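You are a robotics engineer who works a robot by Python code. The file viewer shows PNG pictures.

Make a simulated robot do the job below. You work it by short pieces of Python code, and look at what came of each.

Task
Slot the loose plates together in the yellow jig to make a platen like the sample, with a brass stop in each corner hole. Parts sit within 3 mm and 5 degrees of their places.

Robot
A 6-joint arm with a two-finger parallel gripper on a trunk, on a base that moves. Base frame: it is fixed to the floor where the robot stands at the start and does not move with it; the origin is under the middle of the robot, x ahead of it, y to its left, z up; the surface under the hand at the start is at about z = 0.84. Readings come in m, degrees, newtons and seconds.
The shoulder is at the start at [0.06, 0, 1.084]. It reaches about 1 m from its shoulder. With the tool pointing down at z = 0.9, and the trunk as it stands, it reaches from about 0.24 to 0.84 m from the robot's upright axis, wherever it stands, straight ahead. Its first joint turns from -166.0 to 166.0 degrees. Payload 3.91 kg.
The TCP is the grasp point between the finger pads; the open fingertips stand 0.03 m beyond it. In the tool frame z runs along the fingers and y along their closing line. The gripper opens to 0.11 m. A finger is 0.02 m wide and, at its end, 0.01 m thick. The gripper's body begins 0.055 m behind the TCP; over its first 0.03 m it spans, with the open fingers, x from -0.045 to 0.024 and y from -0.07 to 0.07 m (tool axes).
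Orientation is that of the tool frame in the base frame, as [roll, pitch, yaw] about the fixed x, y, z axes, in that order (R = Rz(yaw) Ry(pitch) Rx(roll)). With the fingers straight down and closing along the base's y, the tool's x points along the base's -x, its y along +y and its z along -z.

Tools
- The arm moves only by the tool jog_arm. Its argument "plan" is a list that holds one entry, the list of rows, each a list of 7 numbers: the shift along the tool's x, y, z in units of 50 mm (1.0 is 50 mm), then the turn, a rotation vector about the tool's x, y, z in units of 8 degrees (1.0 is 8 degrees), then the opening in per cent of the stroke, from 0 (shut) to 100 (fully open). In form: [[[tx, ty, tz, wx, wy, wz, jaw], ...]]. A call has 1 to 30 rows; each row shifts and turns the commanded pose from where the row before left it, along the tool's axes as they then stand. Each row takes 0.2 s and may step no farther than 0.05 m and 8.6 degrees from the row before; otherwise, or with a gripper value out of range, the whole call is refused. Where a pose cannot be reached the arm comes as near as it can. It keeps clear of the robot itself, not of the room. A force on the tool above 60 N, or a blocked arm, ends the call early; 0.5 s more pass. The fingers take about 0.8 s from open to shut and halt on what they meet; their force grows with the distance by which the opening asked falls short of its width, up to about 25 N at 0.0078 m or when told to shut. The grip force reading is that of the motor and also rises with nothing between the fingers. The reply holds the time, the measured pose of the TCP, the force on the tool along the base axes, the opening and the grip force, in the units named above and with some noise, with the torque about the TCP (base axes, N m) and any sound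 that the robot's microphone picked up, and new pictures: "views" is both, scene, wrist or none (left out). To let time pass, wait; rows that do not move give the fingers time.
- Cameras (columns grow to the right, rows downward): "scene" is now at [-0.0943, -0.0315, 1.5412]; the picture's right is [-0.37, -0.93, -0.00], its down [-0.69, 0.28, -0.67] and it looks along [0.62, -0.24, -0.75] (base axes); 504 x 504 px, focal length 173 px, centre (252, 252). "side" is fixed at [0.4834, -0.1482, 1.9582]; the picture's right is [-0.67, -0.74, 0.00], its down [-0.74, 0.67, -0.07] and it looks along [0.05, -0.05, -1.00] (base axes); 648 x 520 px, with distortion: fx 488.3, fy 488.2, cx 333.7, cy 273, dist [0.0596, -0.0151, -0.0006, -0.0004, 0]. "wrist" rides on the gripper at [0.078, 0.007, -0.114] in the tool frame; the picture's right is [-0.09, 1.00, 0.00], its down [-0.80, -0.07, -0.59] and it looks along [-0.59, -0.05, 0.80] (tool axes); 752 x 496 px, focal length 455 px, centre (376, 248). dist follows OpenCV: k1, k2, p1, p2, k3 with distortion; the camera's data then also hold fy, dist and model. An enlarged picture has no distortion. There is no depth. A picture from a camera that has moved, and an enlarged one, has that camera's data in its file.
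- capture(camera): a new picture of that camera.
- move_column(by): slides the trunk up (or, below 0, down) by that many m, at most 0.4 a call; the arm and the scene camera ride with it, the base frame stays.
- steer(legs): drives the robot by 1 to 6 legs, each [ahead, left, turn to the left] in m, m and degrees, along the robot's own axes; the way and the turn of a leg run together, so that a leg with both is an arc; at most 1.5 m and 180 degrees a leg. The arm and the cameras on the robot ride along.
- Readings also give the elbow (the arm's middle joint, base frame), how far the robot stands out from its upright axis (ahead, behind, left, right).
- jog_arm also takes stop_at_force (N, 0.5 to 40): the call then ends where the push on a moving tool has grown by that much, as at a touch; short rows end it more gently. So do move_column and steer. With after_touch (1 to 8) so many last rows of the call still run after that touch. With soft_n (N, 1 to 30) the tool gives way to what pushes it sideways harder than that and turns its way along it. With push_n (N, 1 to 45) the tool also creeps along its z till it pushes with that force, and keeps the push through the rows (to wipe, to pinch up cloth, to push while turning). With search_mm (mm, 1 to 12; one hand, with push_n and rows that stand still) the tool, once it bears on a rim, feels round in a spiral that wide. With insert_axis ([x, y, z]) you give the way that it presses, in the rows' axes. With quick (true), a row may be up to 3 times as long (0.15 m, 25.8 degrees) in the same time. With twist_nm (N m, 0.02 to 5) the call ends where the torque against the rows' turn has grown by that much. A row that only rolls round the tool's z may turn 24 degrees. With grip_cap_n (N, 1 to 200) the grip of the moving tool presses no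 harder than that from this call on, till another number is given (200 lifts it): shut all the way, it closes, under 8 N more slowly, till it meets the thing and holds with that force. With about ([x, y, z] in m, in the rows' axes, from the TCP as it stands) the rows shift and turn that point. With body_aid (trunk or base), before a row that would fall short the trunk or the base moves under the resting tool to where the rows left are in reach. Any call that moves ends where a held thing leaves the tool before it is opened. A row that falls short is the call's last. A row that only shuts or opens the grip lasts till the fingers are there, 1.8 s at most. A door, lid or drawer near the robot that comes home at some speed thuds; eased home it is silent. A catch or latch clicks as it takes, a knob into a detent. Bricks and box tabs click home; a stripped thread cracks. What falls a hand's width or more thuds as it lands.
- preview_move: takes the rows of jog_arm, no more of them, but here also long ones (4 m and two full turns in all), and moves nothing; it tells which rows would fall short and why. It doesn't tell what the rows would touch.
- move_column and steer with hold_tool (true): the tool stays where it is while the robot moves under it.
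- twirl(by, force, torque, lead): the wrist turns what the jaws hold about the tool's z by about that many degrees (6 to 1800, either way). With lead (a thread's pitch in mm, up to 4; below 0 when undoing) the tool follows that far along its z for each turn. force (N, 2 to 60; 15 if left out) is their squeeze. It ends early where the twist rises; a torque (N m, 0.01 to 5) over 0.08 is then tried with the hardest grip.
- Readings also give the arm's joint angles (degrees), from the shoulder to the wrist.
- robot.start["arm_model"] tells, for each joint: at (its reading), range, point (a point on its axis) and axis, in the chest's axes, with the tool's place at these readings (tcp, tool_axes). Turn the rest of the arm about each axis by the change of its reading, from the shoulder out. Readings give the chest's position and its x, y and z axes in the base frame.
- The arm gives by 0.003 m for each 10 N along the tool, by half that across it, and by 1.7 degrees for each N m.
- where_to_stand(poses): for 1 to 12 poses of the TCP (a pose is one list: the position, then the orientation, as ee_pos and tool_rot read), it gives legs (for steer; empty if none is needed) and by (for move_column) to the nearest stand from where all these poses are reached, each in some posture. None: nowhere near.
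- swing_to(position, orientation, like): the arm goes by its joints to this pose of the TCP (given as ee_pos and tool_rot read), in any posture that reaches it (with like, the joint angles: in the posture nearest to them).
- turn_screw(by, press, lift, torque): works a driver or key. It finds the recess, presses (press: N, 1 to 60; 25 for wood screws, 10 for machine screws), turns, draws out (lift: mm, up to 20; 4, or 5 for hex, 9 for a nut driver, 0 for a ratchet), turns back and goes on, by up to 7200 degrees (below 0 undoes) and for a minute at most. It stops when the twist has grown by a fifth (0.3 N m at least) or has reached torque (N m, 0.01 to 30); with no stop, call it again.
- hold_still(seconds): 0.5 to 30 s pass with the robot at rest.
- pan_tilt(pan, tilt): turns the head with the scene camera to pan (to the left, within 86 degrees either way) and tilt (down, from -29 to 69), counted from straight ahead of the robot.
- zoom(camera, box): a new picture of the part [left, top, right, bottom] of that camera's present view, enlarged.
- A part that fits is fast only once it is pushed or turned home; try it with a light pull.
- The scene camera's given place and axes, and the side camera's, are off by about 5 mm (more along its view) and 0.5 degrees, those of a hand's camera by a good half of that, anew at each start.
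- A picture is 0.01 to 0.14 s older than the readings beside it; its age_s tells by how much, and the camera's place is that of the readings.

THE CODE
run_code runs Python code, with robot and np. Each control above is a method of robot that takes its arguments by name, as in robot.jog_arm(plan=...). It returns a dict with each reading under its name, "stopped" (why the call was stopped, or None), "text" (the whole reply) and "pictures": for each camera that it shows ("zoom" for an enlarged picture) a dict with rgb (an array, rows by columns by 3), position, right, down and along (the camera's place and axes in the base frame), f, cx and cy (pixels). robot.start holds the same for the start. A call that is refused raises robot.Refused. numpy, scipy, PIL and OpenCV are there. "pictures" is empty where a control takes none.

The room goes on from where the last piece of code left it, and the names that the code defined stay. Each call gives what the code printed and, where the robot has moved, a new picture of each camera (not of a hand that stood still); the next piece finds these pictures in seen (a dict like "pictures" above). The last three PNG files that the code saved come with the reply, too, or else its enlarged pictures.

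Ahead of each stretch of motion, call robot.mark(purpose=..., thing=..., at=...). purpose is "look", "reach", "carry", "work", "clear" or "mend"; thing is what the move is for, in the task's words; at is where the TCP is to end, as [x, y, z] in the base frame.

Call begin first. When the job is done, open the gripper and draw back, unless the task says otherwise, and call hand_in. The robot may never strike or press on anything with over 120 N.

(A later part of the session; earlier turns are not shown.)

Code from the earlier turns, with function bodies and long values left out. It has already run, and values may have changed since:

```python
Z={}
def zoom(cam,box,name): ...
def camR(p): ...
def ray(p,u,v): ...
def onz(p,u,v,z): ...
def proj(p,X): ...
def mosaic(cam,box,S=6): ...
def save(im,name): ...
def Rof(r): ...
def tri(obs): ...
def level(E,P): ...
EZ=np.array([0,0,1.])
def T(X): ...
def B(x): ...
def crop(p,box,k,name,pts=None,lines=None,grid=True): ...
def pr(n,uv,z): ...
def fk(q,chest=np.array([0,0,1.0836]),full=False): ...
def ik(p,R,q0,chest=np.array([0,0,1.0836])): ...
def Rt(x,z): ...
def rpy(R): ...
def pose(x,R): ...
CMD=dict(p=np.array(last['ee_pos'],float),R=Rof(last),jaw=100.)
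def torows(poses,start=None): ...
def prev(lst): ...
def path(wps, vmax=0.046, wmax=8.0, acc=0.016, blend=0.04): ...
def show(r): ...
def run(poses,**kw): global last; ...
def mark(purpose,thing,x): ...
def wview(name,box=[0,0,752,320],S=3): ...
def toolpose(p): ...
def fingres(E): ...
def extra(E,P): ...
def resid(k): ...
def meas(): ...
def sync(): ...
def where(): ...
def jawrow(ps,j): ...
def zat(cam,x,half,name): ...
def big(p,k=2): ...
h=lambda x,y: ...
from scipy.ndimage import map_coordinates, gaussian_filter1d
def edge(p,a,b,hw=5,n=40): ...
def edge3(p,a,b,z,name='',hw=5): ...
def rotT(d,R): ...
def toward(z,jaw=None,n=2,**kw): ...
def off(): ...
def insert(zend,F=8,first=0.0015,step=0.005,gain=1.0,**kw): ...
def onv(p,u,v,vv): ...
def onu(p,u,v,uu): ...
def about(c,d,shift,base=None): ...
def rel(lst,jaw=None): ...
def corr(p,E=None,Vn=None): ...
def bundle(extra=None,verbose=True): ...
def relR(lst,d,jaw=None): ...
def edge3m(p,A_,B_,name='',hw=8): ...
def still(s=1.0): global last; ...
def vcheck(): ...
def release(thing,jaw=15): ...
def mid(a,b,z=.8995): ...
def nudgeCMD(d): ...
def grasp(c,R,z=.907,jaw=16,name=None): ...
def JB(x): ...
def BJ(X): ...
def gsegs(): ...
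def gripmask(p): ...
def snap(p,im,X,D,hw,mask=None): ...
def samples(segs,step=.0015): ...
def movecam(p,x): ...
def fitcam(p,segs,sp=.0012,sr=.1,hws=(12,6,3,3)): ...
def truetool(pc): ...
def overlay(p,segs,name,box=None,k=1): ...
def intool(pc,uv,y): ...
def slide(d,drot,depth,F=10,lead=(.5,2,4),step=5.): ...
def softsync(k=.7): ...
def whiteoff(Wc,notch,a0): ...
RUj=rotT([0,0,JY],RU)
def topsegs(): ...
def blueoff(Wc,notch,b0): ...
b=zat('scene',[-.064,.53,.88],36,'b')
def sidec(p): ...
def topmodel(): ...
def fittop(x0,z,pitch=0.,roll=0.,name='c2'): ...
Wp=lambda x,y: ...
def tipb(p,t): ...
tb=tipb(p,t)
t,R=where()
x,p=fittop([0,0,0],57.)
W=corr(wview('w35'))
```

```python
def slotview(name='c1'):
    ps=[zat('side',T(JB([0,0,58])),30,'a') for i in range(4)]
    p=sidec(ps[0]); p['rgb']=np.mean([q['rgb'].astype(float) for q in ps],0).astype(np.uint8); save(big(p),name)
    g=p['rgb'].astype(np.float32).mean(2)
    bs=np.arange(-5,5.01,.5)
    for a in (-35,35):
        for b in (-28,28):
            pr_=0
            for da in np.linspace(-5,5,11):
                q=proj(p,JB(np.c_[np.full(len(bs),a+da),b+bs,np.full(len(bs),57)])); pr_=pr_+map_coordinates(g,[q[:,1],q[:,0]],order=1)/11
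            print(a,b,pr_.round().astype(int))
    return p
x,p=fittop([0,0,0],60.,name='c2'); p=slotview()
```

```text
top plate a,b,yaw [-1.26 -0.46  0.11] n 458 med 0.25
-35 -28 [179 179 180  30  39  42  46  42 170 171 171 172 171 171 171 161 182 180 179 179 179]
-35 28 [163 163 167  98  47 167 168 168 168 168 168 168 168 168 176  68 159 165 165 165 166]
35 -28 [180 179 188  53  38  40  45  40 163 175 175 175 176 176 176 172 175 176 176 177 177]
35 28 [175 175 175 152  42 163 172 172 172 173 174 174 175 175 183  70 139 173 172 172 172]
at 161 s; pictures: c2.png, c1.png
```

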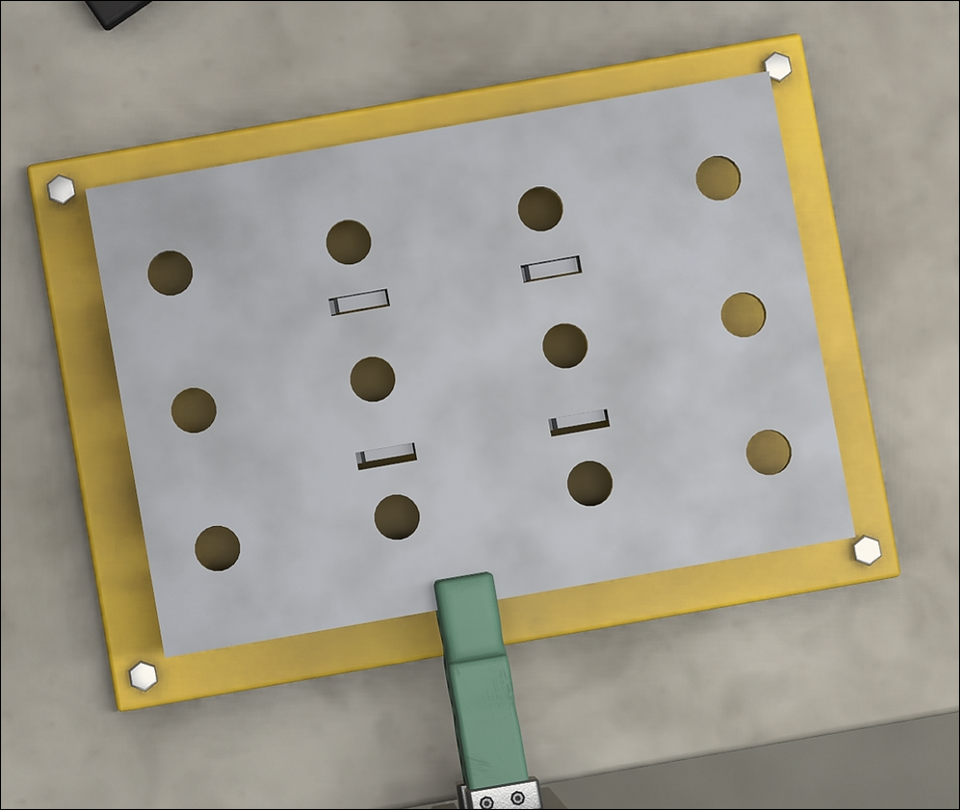

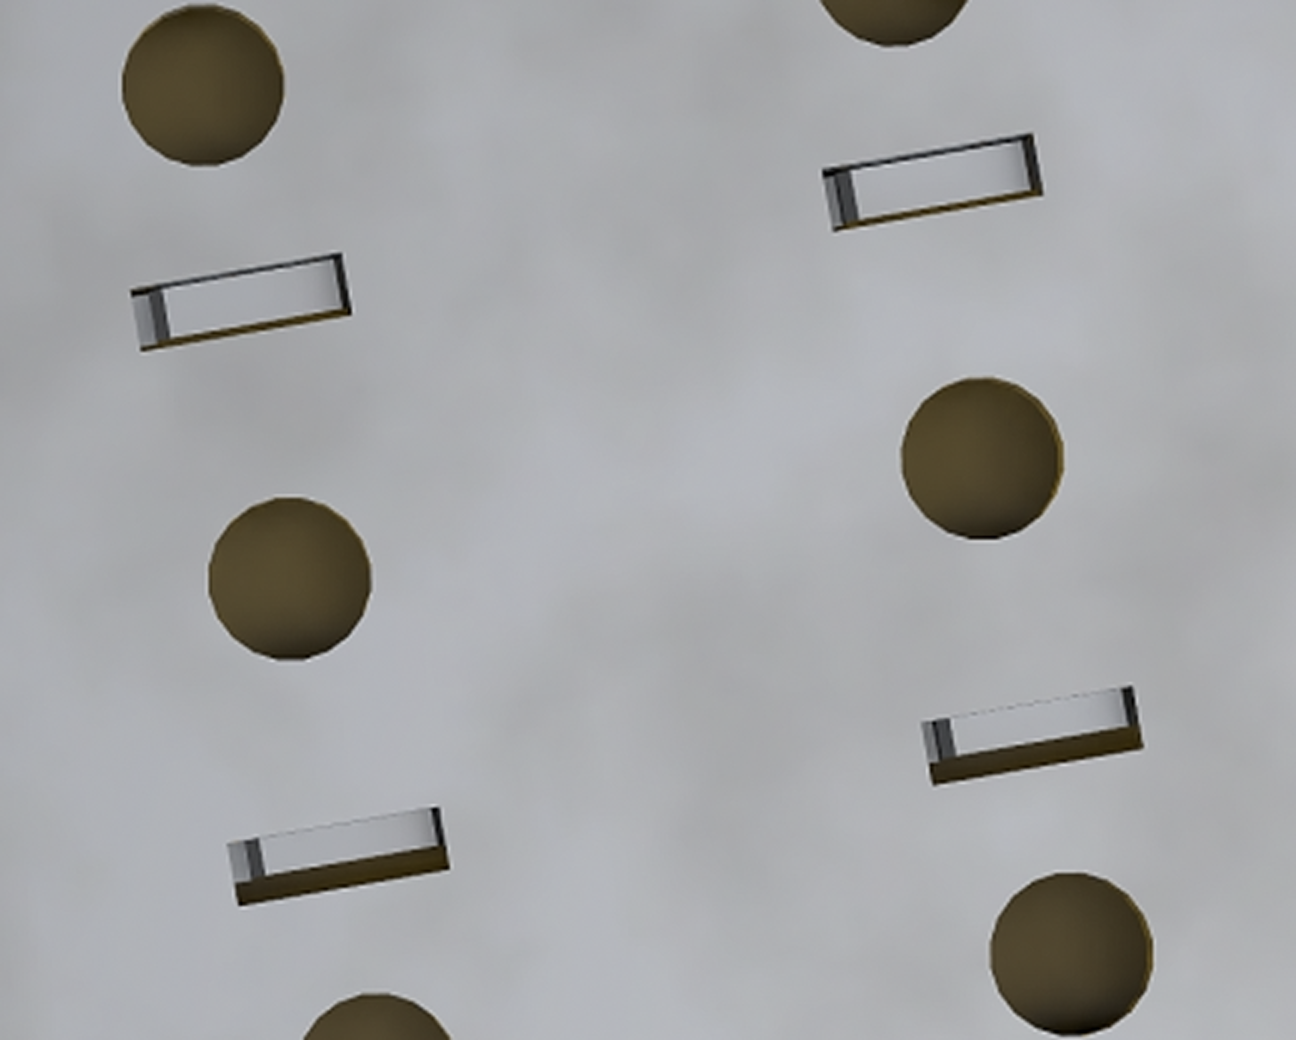

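```python
r=run(rel([(.4,-.3,1.5),(.8,-.7,3),(1.1,-1.1,4.3),(1.1,-1.2,5.5),(1.1,-1.2,5.5)])); t,R=where()
x,p=fittop([0,0,0],59.,-2,name='c2'); p=slotview()
W=corr(wview('w36')); save(np.ascontiguousarray(np.rot90(W['rgb'][:,800:1500],-1)),'c3')
```

```text
t 162.5 stop None | pos [-0.0778  0.4275  0.9121] cmd [-0.0778  0.4281  0.9126] rot err [-1.    0.02  0.02] F [-0.   1.9 -3.1] M [-0.54  0.05  0.07] gap 0.0051 grip 24.9
    {"joints allow a turn about the tool's z of": [260.0, -70.0]}
at [-0.0788  0.4288  0.9114] d [-1.01  0.76 -1.19] [-1.    0.16  0.17]
top plate a,b,yaw [0.82 0.88 0.3 ] n 458 med 0.01
-35 -28 [175 176 176 176 177 172 169 174 175 175 175 176 176 176 145  38  48  45 153 175 175]
-35 28 [155 156 156 156 156 160 169 169 170 171 171 171 172 172 173 129  29  45 136 157 157]
35 -28 [178 178 177 176 175 175 171 174 178 180 180 181 182 182 177  36  47  50  52 176 171]
35 28 [169 168 168 168 168 167 170 173 174 175 176 177 178 179 179 169  28  38  54 169 164]
cam in tool [ 0.077   0.0081 -0.1121]
at 163 s; pictures: scene, wrist, side, c2.png, c1.png, c3.png
```

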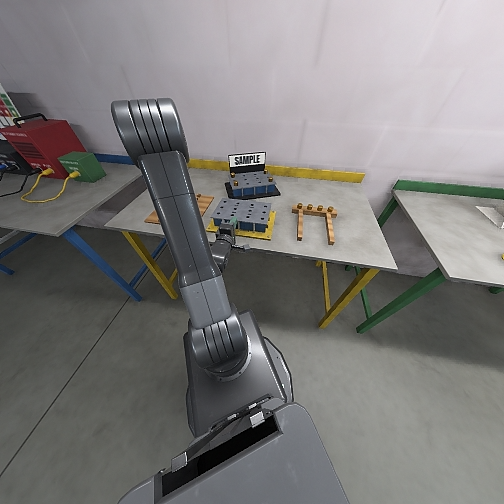

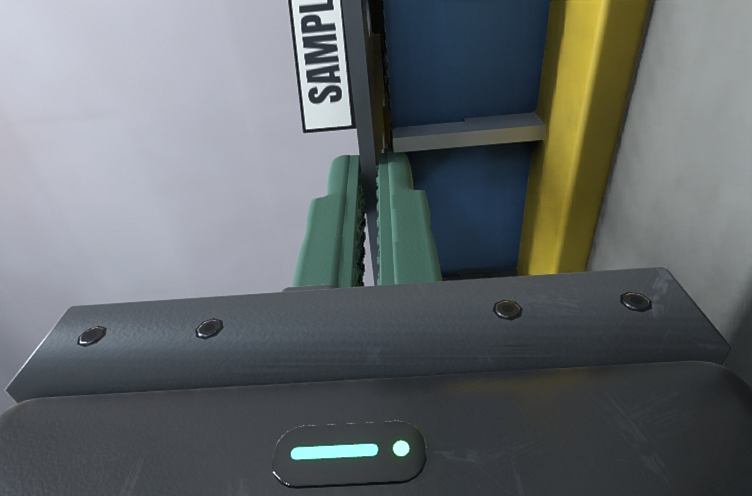

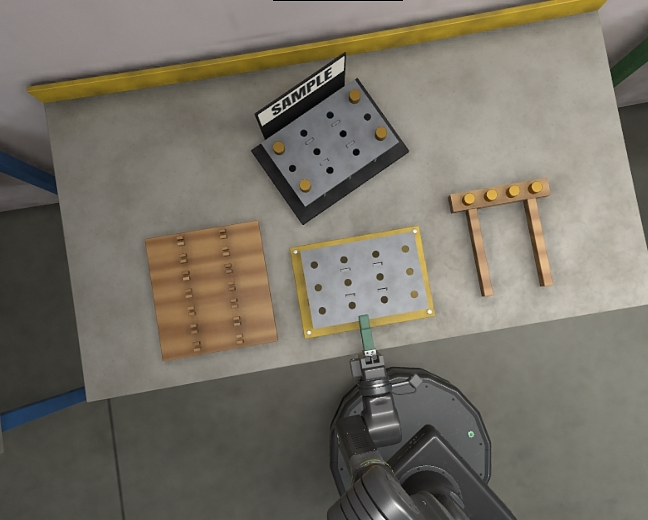

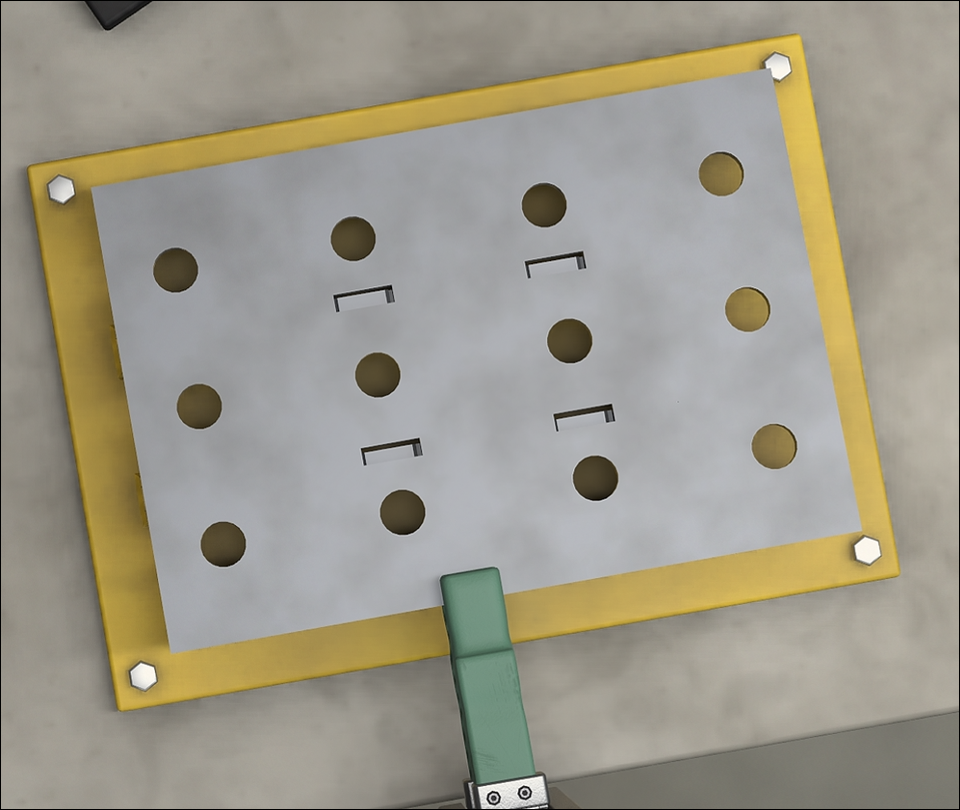

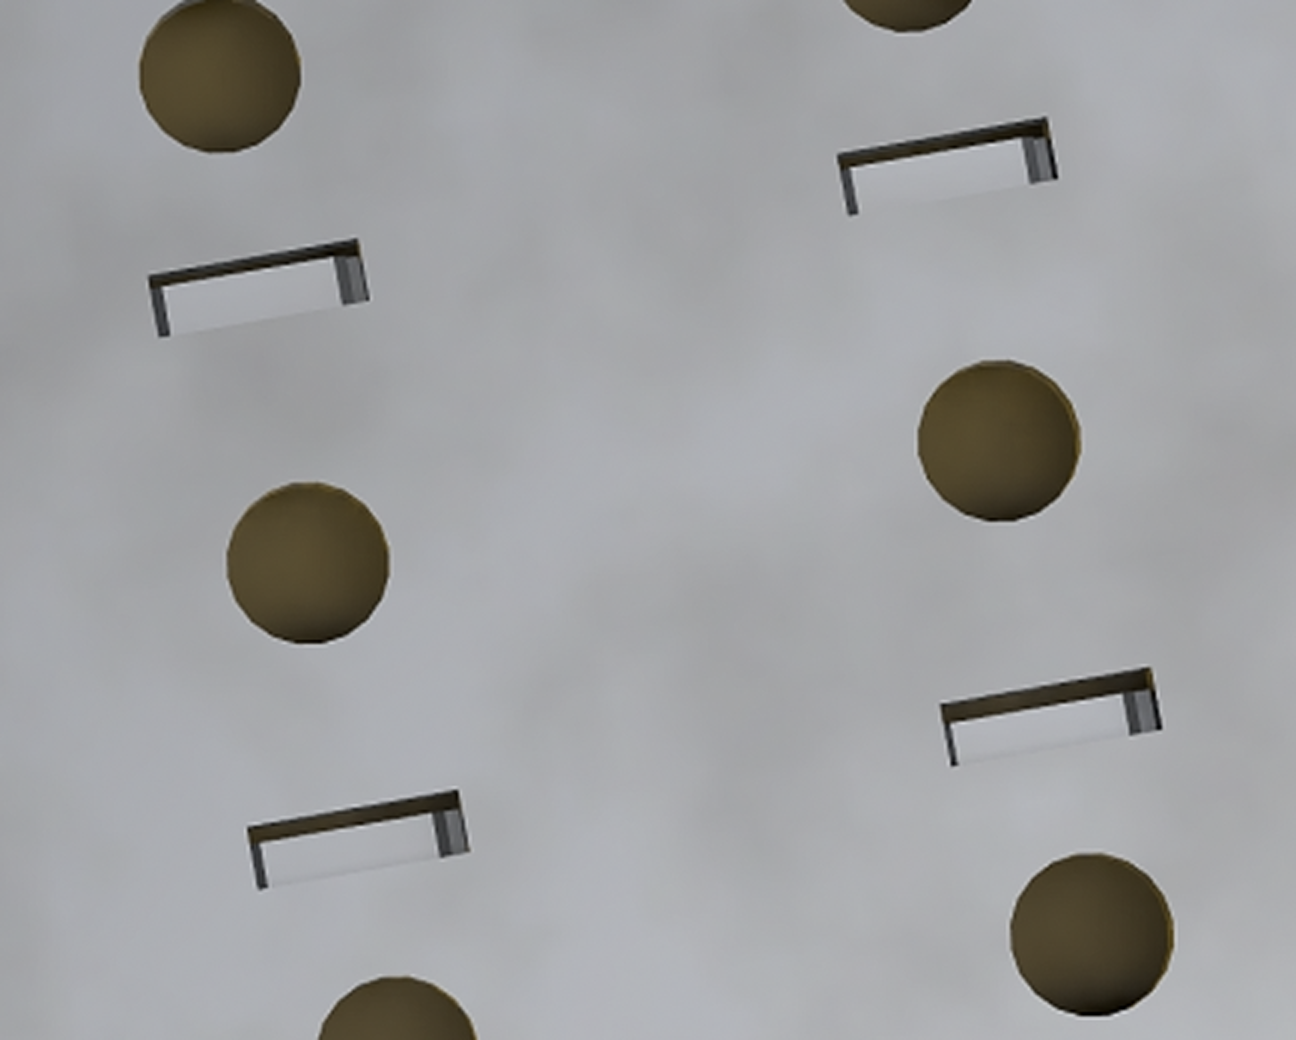

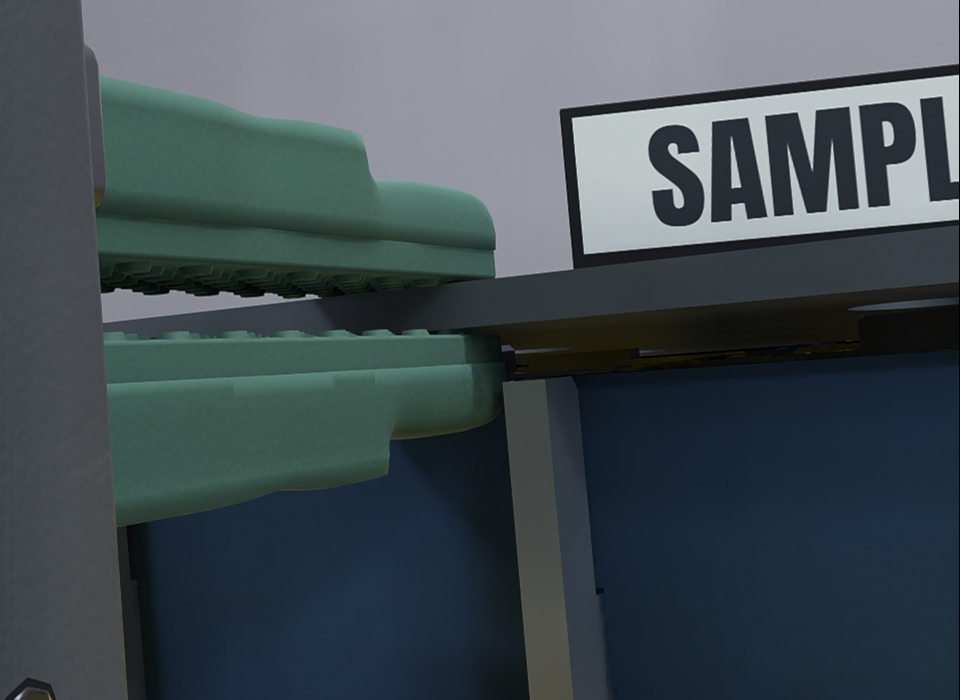

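```python
r=run(relR([(-.5,-.7,0),(-.9,-1.3,0),(-.9,-1.8,0),(-.9,-2.2,0),(-.9,-2.6,0),(-.9,-2.6,0)],[-.6,0,-.15]),stop_at_force=10); t,R=where()
x,p=fittop([0,0,0],59.,-2,name='c2'); p=slotview()
W=corr(wview('w36')); save(np.ascontiguousarray(np.rot90(W['rgb'][:,800:1500],-1)),'c3')
```

```text
t 163.9 stop None | pos [-0.0792  0.4263  0.9114] cmd [-0.0787  0.4255  0.9126] rot err [-0.7   0.02  0.27] F [ 0.5  3.2 -3.6] M [-0.52  0.03 -0.01] gap 0.005 grip 25.0
    {"joints allow a turn about the tool's z of": [270.0, -70.0]}
at [-0.0806  0.4262  0.9124] d [-1.88  0.71 -0.19] [-0.83  0.06  0.3 ]
top plate a,b,yaw [-0.04 -0.98  0.22] n 458 med 0.01
-35 -28 [176 175  22  37 104 178 175 176 176 176 176 176 176 181 129 179 176 175 175 175 175]
-35 28 [156 157  44  53 180 173 173 174 175 175 175 174 173 178  98 162 158 158 158 159 159]
35 -28 [176 180  91  32  71 185 179 180 180 181 181 182 182 182 164 161 171 172 172 172 172]
35 28 [168 170 114  41 174 177 178 178 180 181 181 181 181 188  80 158 165 166 166 166 167]
cam in tool [ 0.0764  0.006  -0.1139]
at 164 s; pictures: scene, wrist, side, c2.png, c1.png, c3.png
```

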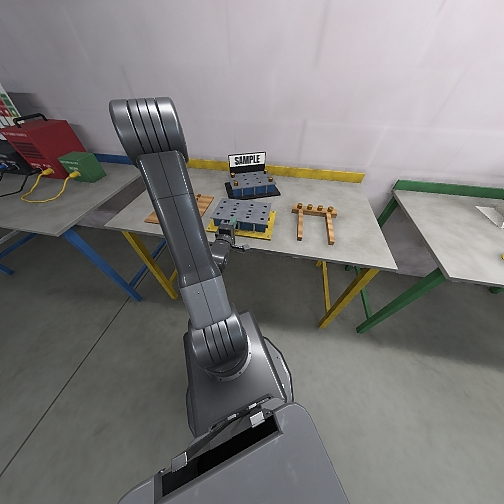

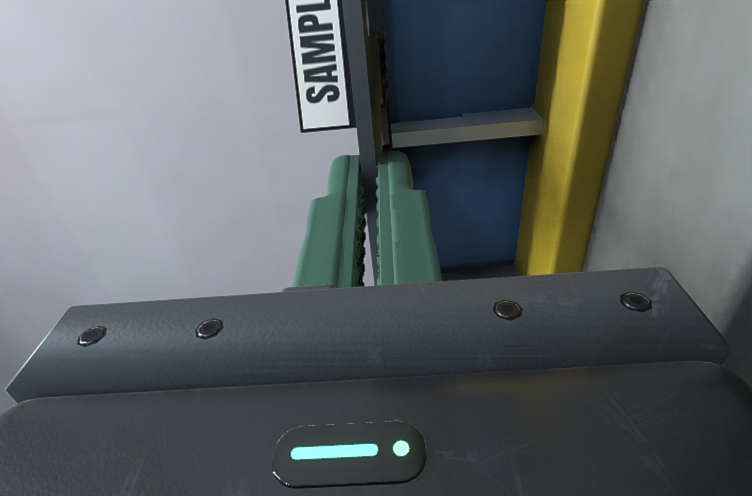

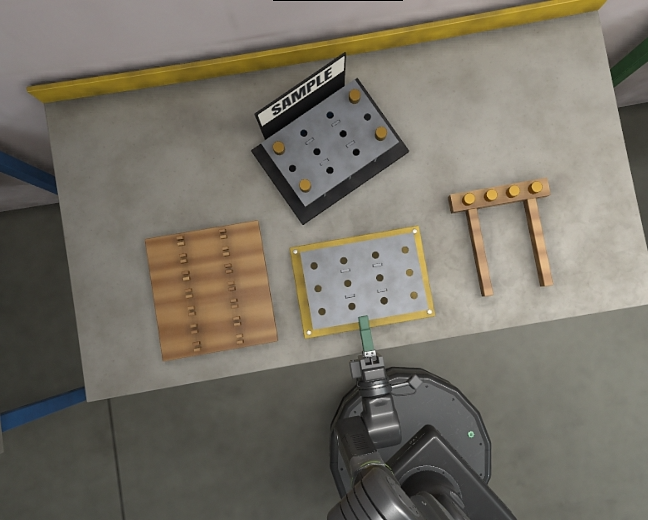

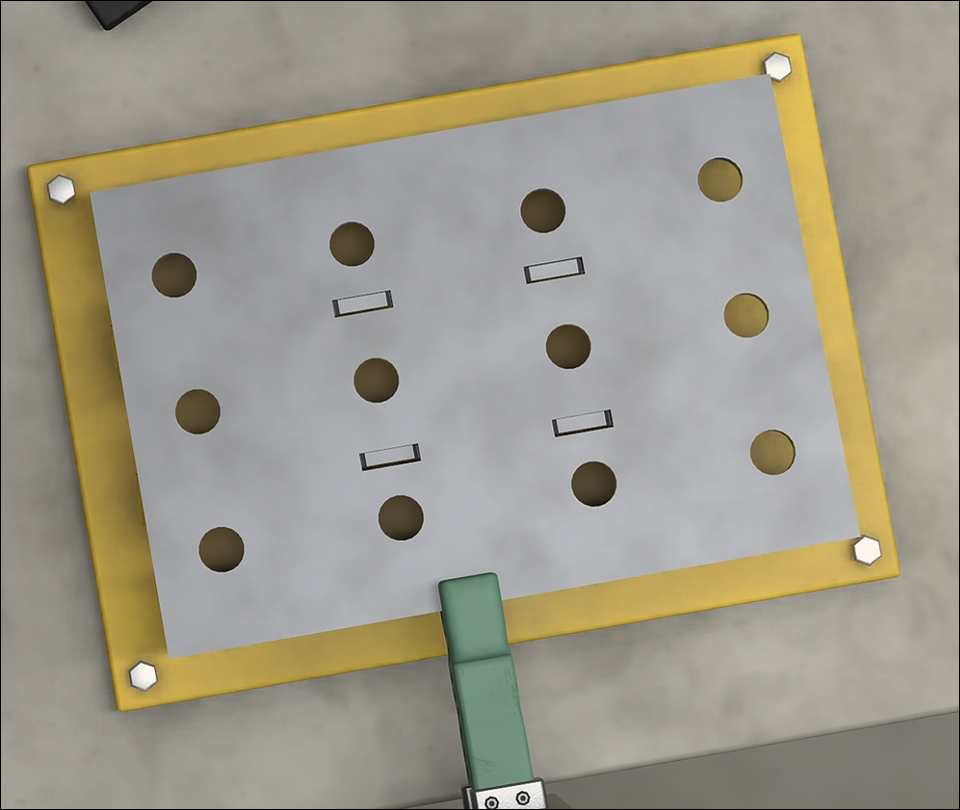

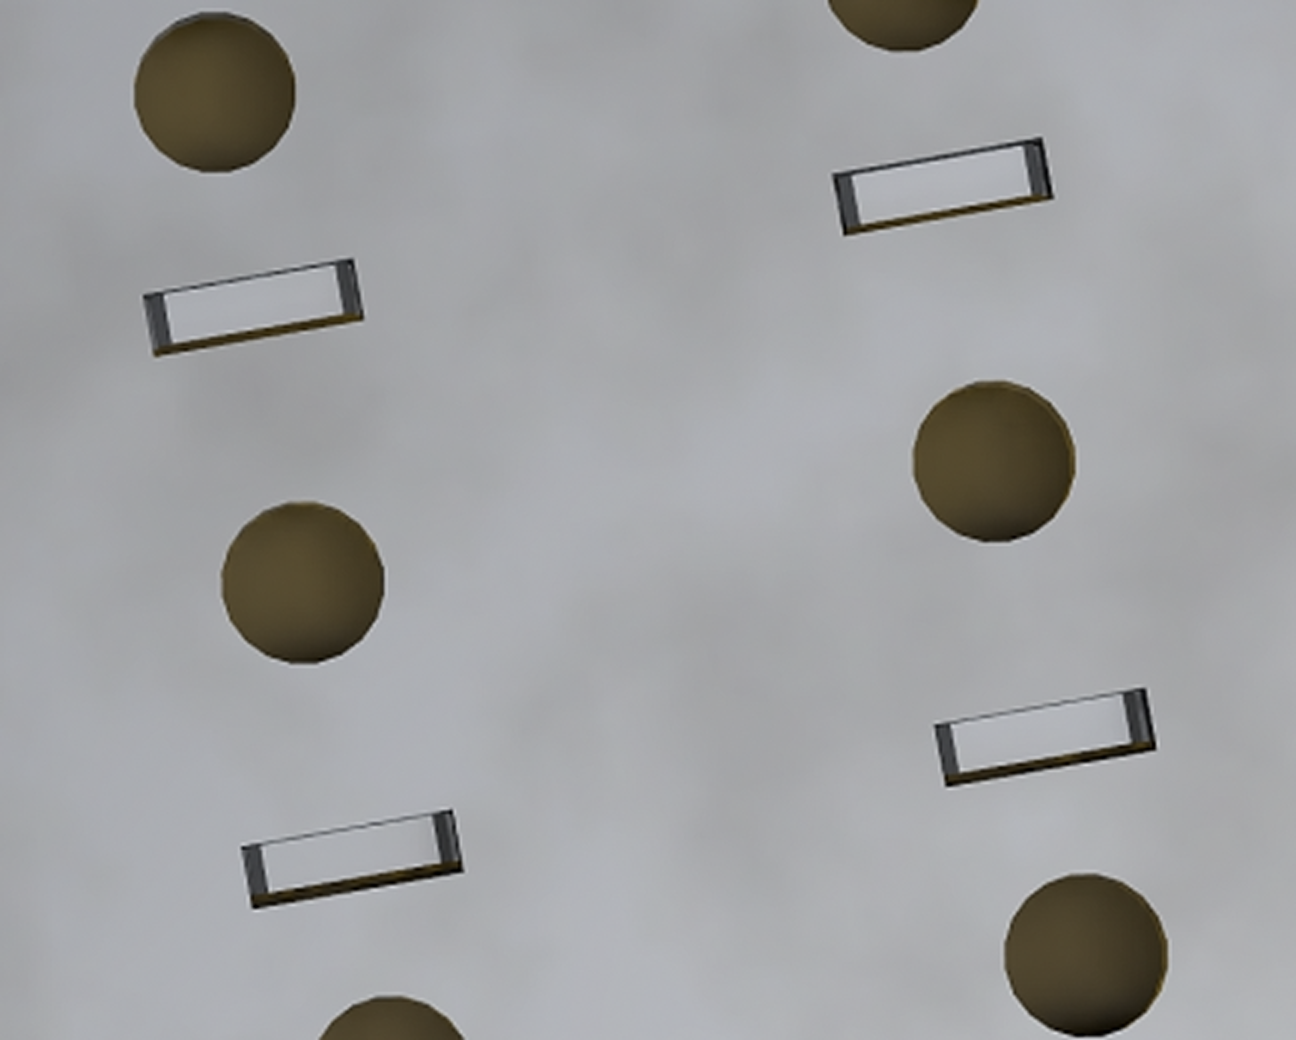

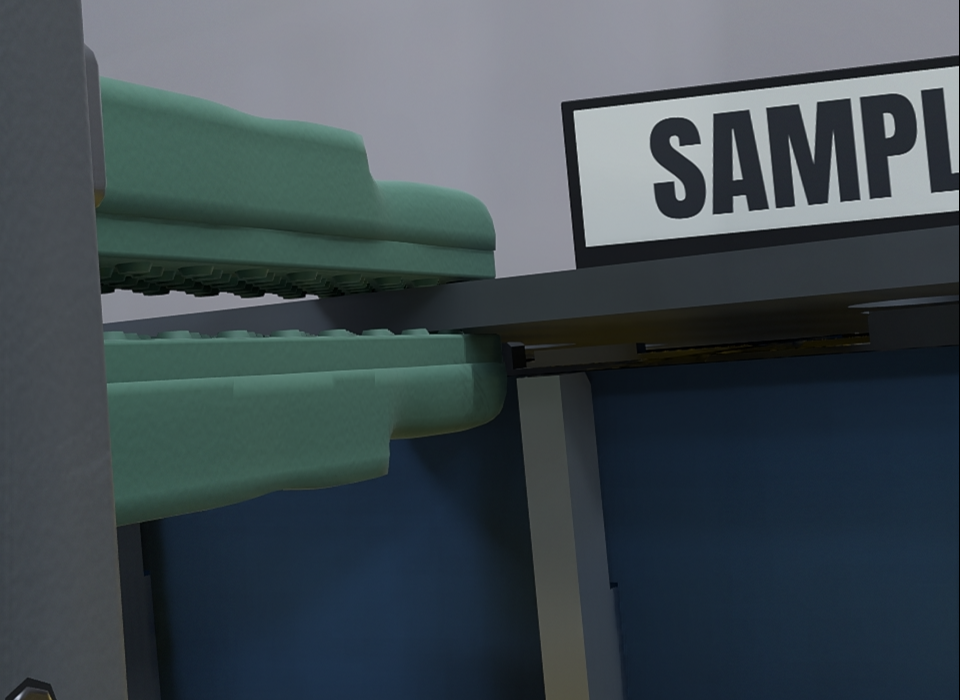

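```python
ps=relR([(0,.6,-.7)],[0,0,0])+relR([(0,.7,-2.2)],[.2,0,0])+relR([(0,.9,-4.5)],[.4,0,0])+relR([(0,1,-6.7),(0,1,-8.5)],[.6,0,0])
r=run(ps,stop_at_force=14); t,R=where()
x,p=fittop([0,0,0],55.,0,name='c2'); p=slotview()
W=corr(wview('w37')); save(np.ascontiguousarray(np.rot90(W['rgb'][:,800:1500],-1)),'c3')
```

```text
t 165.8 stop None | pos [-0.0789  0.426   0.9035] cmd [-0.0787  0.4265  0.9041] rot err [-0.1  -0.09  0.07] F [1.  2.1 5.4] M [0.04 0.07 0.  ] gap 0.005 grip 24.7
    {"joints allow a turn about the tool's z of": [260.0, -70.0]}
at [-0.0808  0.4267  0.9042] d [-2.12  0.27  0.06] [-0.13  0.03  0.18]
top plate a,b,yaw [-0.17 -1.21  0.1 ] n 458 med 0.25
-35 -28 [186  76  37  44 189 181 181 181 181 181 181 181 181 181 179 179 179 179 178 178 179]
-35 28 [170  70  44  51 184 176 176 176 176 176 176 176 176 176 163 164 164 164 165 165 165]
35 -28 [181 126  32  30 174 185 186 186 186 187 187 187 188 188 178 176 176 176 176 176 176]
35 28 [176 128  42  41 174 181 181 181 182 182 182 183 183 184 170 171 171 172 171 172 172]
cam in tool [ 0.076   0.0066 -0.1129]
at 166 s; pictures: scene, wrist, side, c2.png, c1.png, c3.png
```

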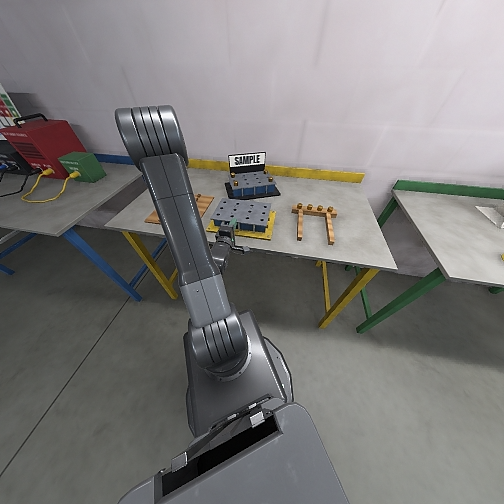

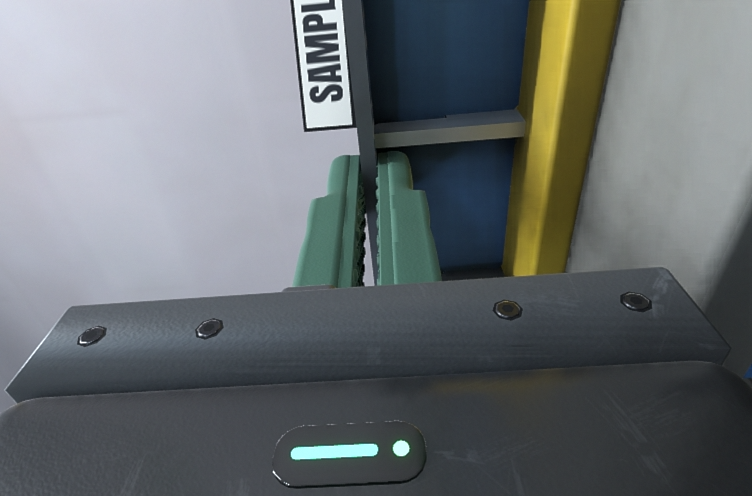

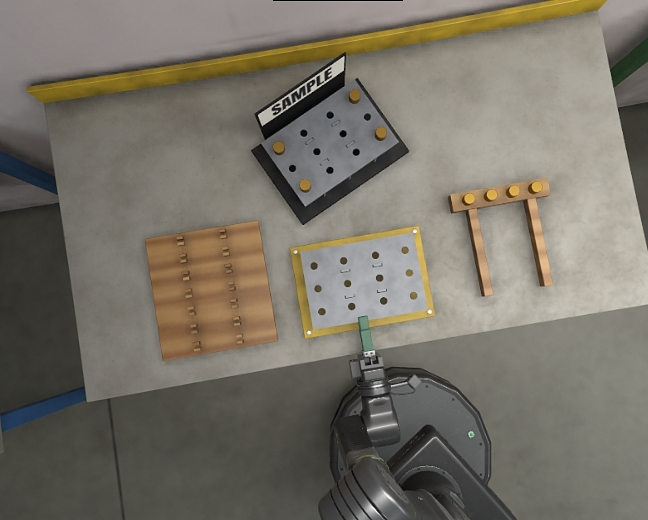

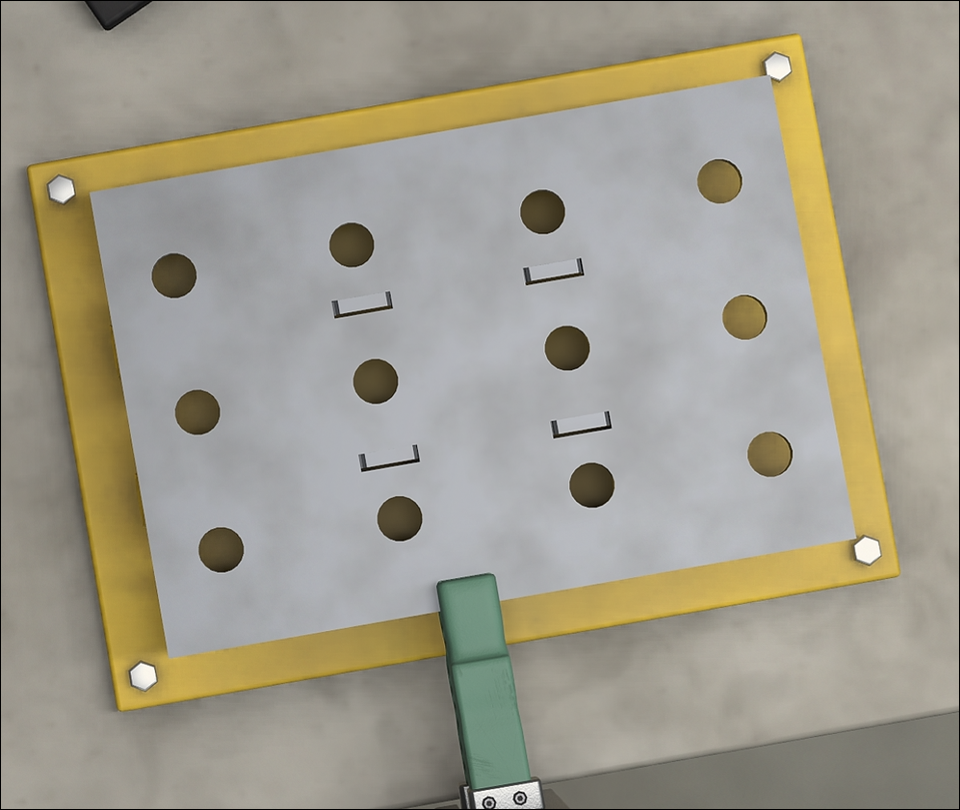

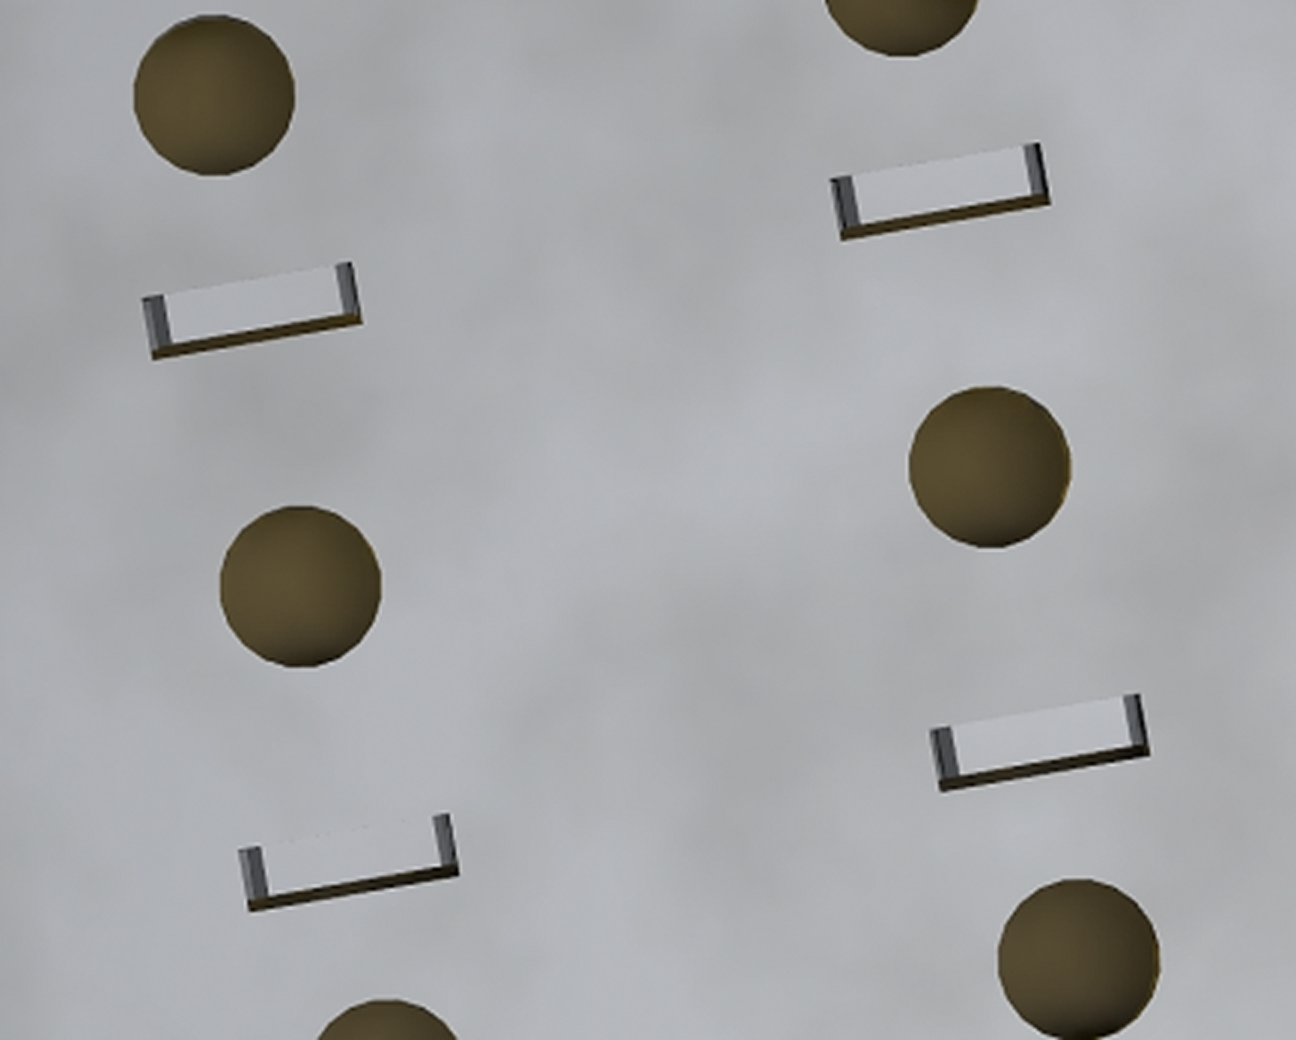

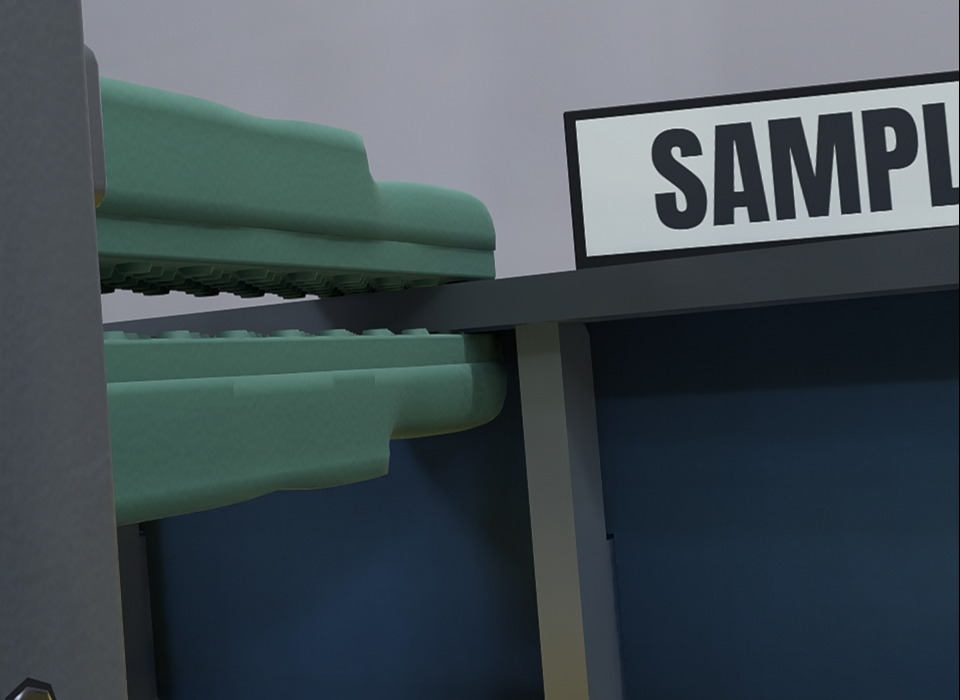

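```python
t=T(CMD['p']); mark('clear','top plate',t+[0,-.024,.14])
run(rel([(0,0,.5)],16))
run(path([(t+[0,-.024,.0005],None,34)],vmax=.012,acc=.006)); where()
last=robot.move_column(by=0.14); CMD['p']=CMD['p']+EZ*.14; show(last); where()
x,p=fittop([0,-1,0],55.,0,name='c2'); TOP=x
Pt=sidec(Z['m_top2'])
ST=[T(onz(Pt,*uv,.8845)) for uv in [(174,173),(305,150),(437,128),(569,105)]]; print(np.array(ST))
ch=np.array(last['chest position']); qa=np.array(last['joint angles'])
xs=np.r_[ST[0][:2],.96]
qb=ik(B(xs),RUj,[45,60,0,50,0,60,-100],ch); print(qa,qb)
for s in np.linspace(0,1,11):
    p_,R_=fk(qa+(qb[0]-qa)*s,ch); print(round(s,1),T(p_),T(p_+R_@[0,0,.03]),T(R_[:,2]).round(2))
print(ik(B(np.r_[ST[3][:2],.975]),RUj,qb[0],ch))
```

```text
t 167.0 stop None | pos [-0.0793  0.425   0.9049] cmd [-0.0787  0.4265  0.9046] rot err [-0.2  -0.09  0.07] F [-0.4 -0.1  0.1] M [ 0.01 -0.03  0.  ] gap 0.0177 grip 0.0
    {"joints allow a turn about the tool's z of": [260.0, -70.0]}
t 168.9 stop None | pos [-0.0782  0.402   0.9038] cmd [-0.0787  0.4025  0.9046] rot err [-0.2  -0.09  0.17] F [ 0.1 -0.3  0.1] M [-0.01  0.    0.02] gap 0.0379 grip 0.1
    {"joints allow a turn about the tool's z of": [260.0, -70.0]}
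at [-0.0793  0.4029  0.9053] d [-0.62  0.42  0.73] [-0.28  0.01  0.12]
t 171.1 stop None | pos [-0.0788  0.4021  1.0435] cmd [-0.0787  0.4025  1.0446] rot err [-0.2  -0.09  0.17] F [-0.6 -0.4 -0.2] M [ 0.02  0.01 -0.04] gap 0.0379 grip 0.1
at [-0.0787  0.4018  1.0434] d [-0.05 -0.65 -1.18] [-0.23 -0.01  0.15]
top plate a,b,yaw [-0.17 -0.93  0.1 ] n 458 med 0.25
[[0.2003 0.6714 0.8845]
 [0.2499 0.6717 0.8845]
 [0.2999 0.6716 0.8845]
 [0.35   0.6718 0.8845]]
[ -3.5  44.5   0.  129.5  36.8 -85.1 -93.7] (array([  43.5,   64.6,    0. ,   39.4,    0. ,   76. , -100.8]), 0.0)
0.0 [-0.0785  0.4011  1.0452] [-0.0783  0.4311  1.0452] [ 0.01  1.   -0.  ]
0.1 [-0.0936  0.457   0.9978] [-0.0938  0.4865  0.9926] [-0.01  0.98 -0.17]
0.2 [-0.1034  0.5101  0.9596] [-0.1045  0.5384  0.9497] [-0.04  0.94 -0.33]
0.3 [-0.1047  0.5594  0.9307] [-0.107   0.5858  0.9167] [-0.08  0.88 -0.47]
0.4 [-0.0951  0.6034  0.9109] [-0.0984  0.6274  0.8931] [-0.11  0.8  -0.59]
0.5 [-0.0728  0.6408  0.8994] [-0.0768  0.6618  0.8783] [-0.13  0.7  -0.7 ]
0.6 [-0.0374  0.6697  0.8958] [-0.0414  0.6873  0.8718] [-0.13  0.59 -0.8 ]
0.7 [0.0104 0.6885 0.9   ] [0.0069 0.7023 0.8736] [-0.11  0.46 -0.88]
0.8 [0.0684 0.6958 0.9121] [0.066  0.7053 0.8837] [-0.08  0.32 -0.94]
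0.9 [0.1333 0.6903 0.9322] [0.1322 0.6952 0.9027] [-0.04  0.16 -0.99]
1.0 [0.2007 0.6715 0.9606] [0.2007 0.6715 0.9306] [ 0.  0. -1.]
(array([  54.7,   74.4,    0. ,   16.5,    0. ,   89.2, -112.1]), 0.0)
at 171 s; pictures: scene, wrist, side, c2.png
```

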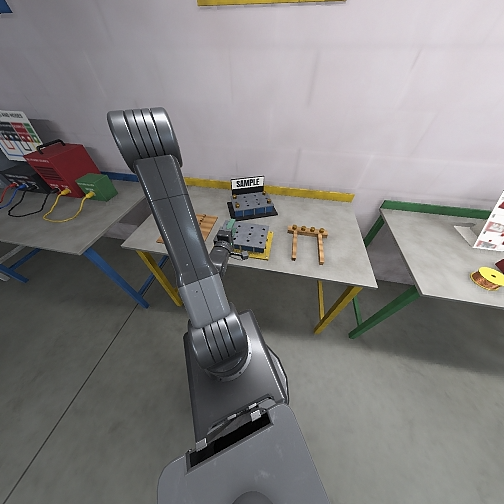

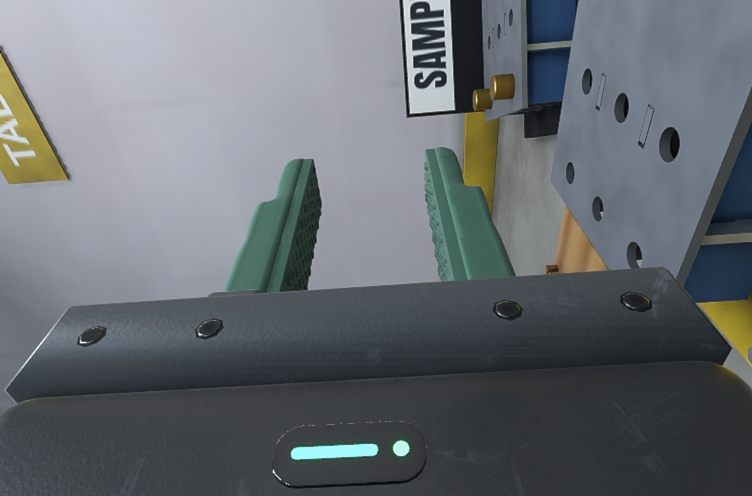

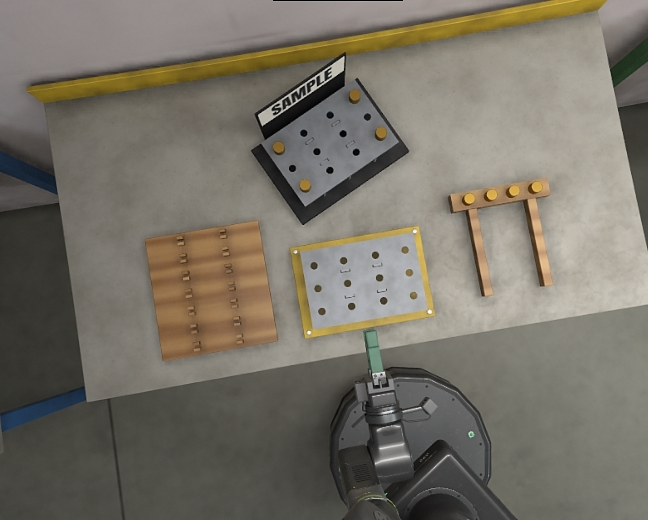

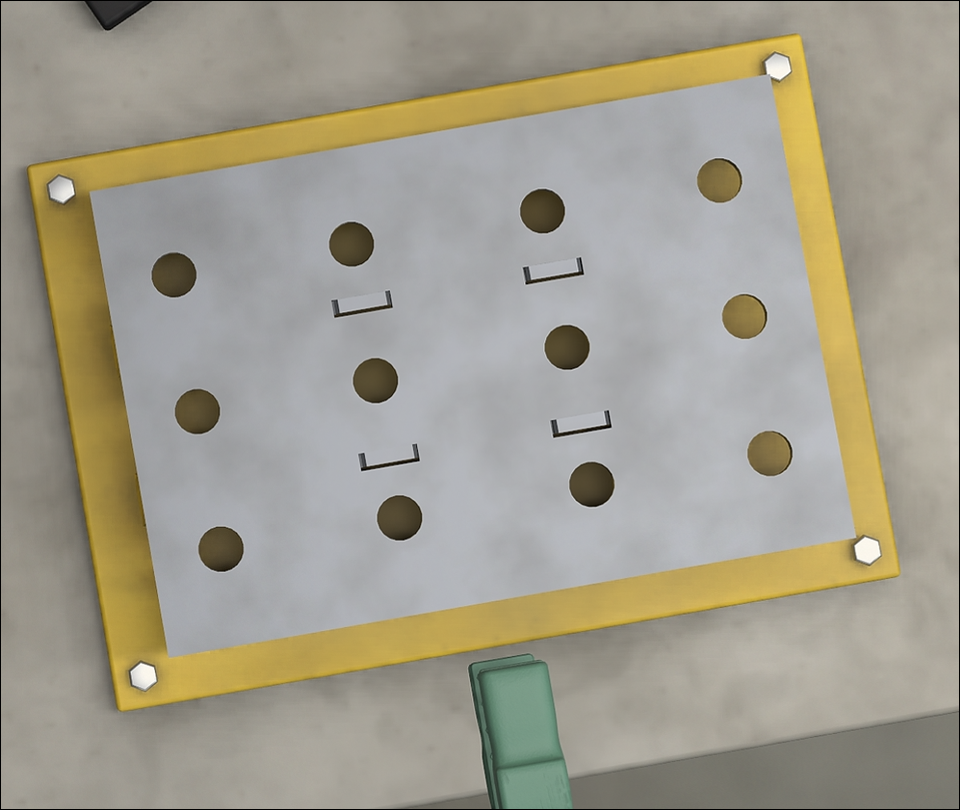

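```python
for xi,Ri in [([.14,.56,1.06],RUj),([.12,.52,1.05],RUj),([.10,.54,1.05],rotT([25,0,0],RUj)),([.12,.57,1.06],rotT([25,0,0],RUj))]:
    q_=ik(B(xi),Ri,[45,40,0,80,0,50,-100],ch)[0]
    pts=[]
    for s in np.linspace(0,1,21):
        p_,R_=fk(qa+(q_-qa)*s,ch); pts+=[T(p_+R_@np.array(o)) for o in [(0,.03,.03),(0,.06,-.055)]]
    pts=np.array(pts); print(xi,q_,pts[pts[:,2].argmin()])
```

```text
[0.14, 0.56, 1.06] [ 39.7  42.4   0.   65.4   0.   72.2 -97.1] [-0.0795  0.5673  0.9076]
[0.12, 0.52, 1.05] [ 38.1  37.9   0.   75.    0.   67.1 -95.5] [-0.0771  0.5392  0.9099]
[0.1, 0.54, 1.05] [ 36.4  31.7   0.   88.7   2.8  34.8 -95.7] [-0.0615  0.5346  0.946 ]
[0.12, 0.57, 1.06] [ 38.5  34.5   0.   81.8   4.   38.9 -98.4] [-0.0668  0.5466  0.9448]
at 171 s; pictures: none, as the robot has not moved
```

```python
xi,Ri=np.array([.07,.54,1.07]),rotT([42,0,0],RUj)
q_=ik(B(xi),Ri,[35,30,0,95,0,20,-95],ch)[0]
pts=[]
for s in np.linspace(0,1,21):
    p_,R_=fk(qa+(q_-qa)*s,ch); pts+=[T(p_+R_@np.array(o)) for o in [(0,.03,.03),(0,.06,-.055)]]
pts=np.array(pts); print(q_,pts[pts[:,2].argmin()])
assert pts[:,2].min()>.965 and q_[5]>12 and abs(q_[4])<30
mark('reach','brass stop',np.r_[ST[0][:2],.899])
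last=robot.swing_to(position=[float(a) for a in B(xi)],orientation=[float(a) for a in rpy(Ri)],like=[float(a) for a in q_])
CMD.update(p=B(xi),R=Ri); show(last); where(); print(last['joint angles'])
run(path([(np.r_[ST[0][:2],.965],RUj,34),(np.r_[ST[0][:2],.928],RUj,34)],blend=.02,acc=.012)); where()
W=corr(wview('w38')); save(W['rgb'][:,500:1750],'c1')
b=zat('scene',[-.064,.53,.88],36,'b'); save(big(b),'c2')
```

```text
[ 32.7  27.1   0.   99.4   0.2  11.6 -90.3] [-0.0803  0.3938  0.9729]
Traceback (most recent call last):
  File "code78", line 8, in <module>
    assert pts[:,2].min()>.965 and q_[5]>12 and abs(q_[4])<30
           ^^^^^^^^^^^^^^^^^^^^^^^^^^^^^^^^^^^^^^^^^^^^^^^^^^
AssertionError
at 171 s; pictures: none, as the robot has not moved
```

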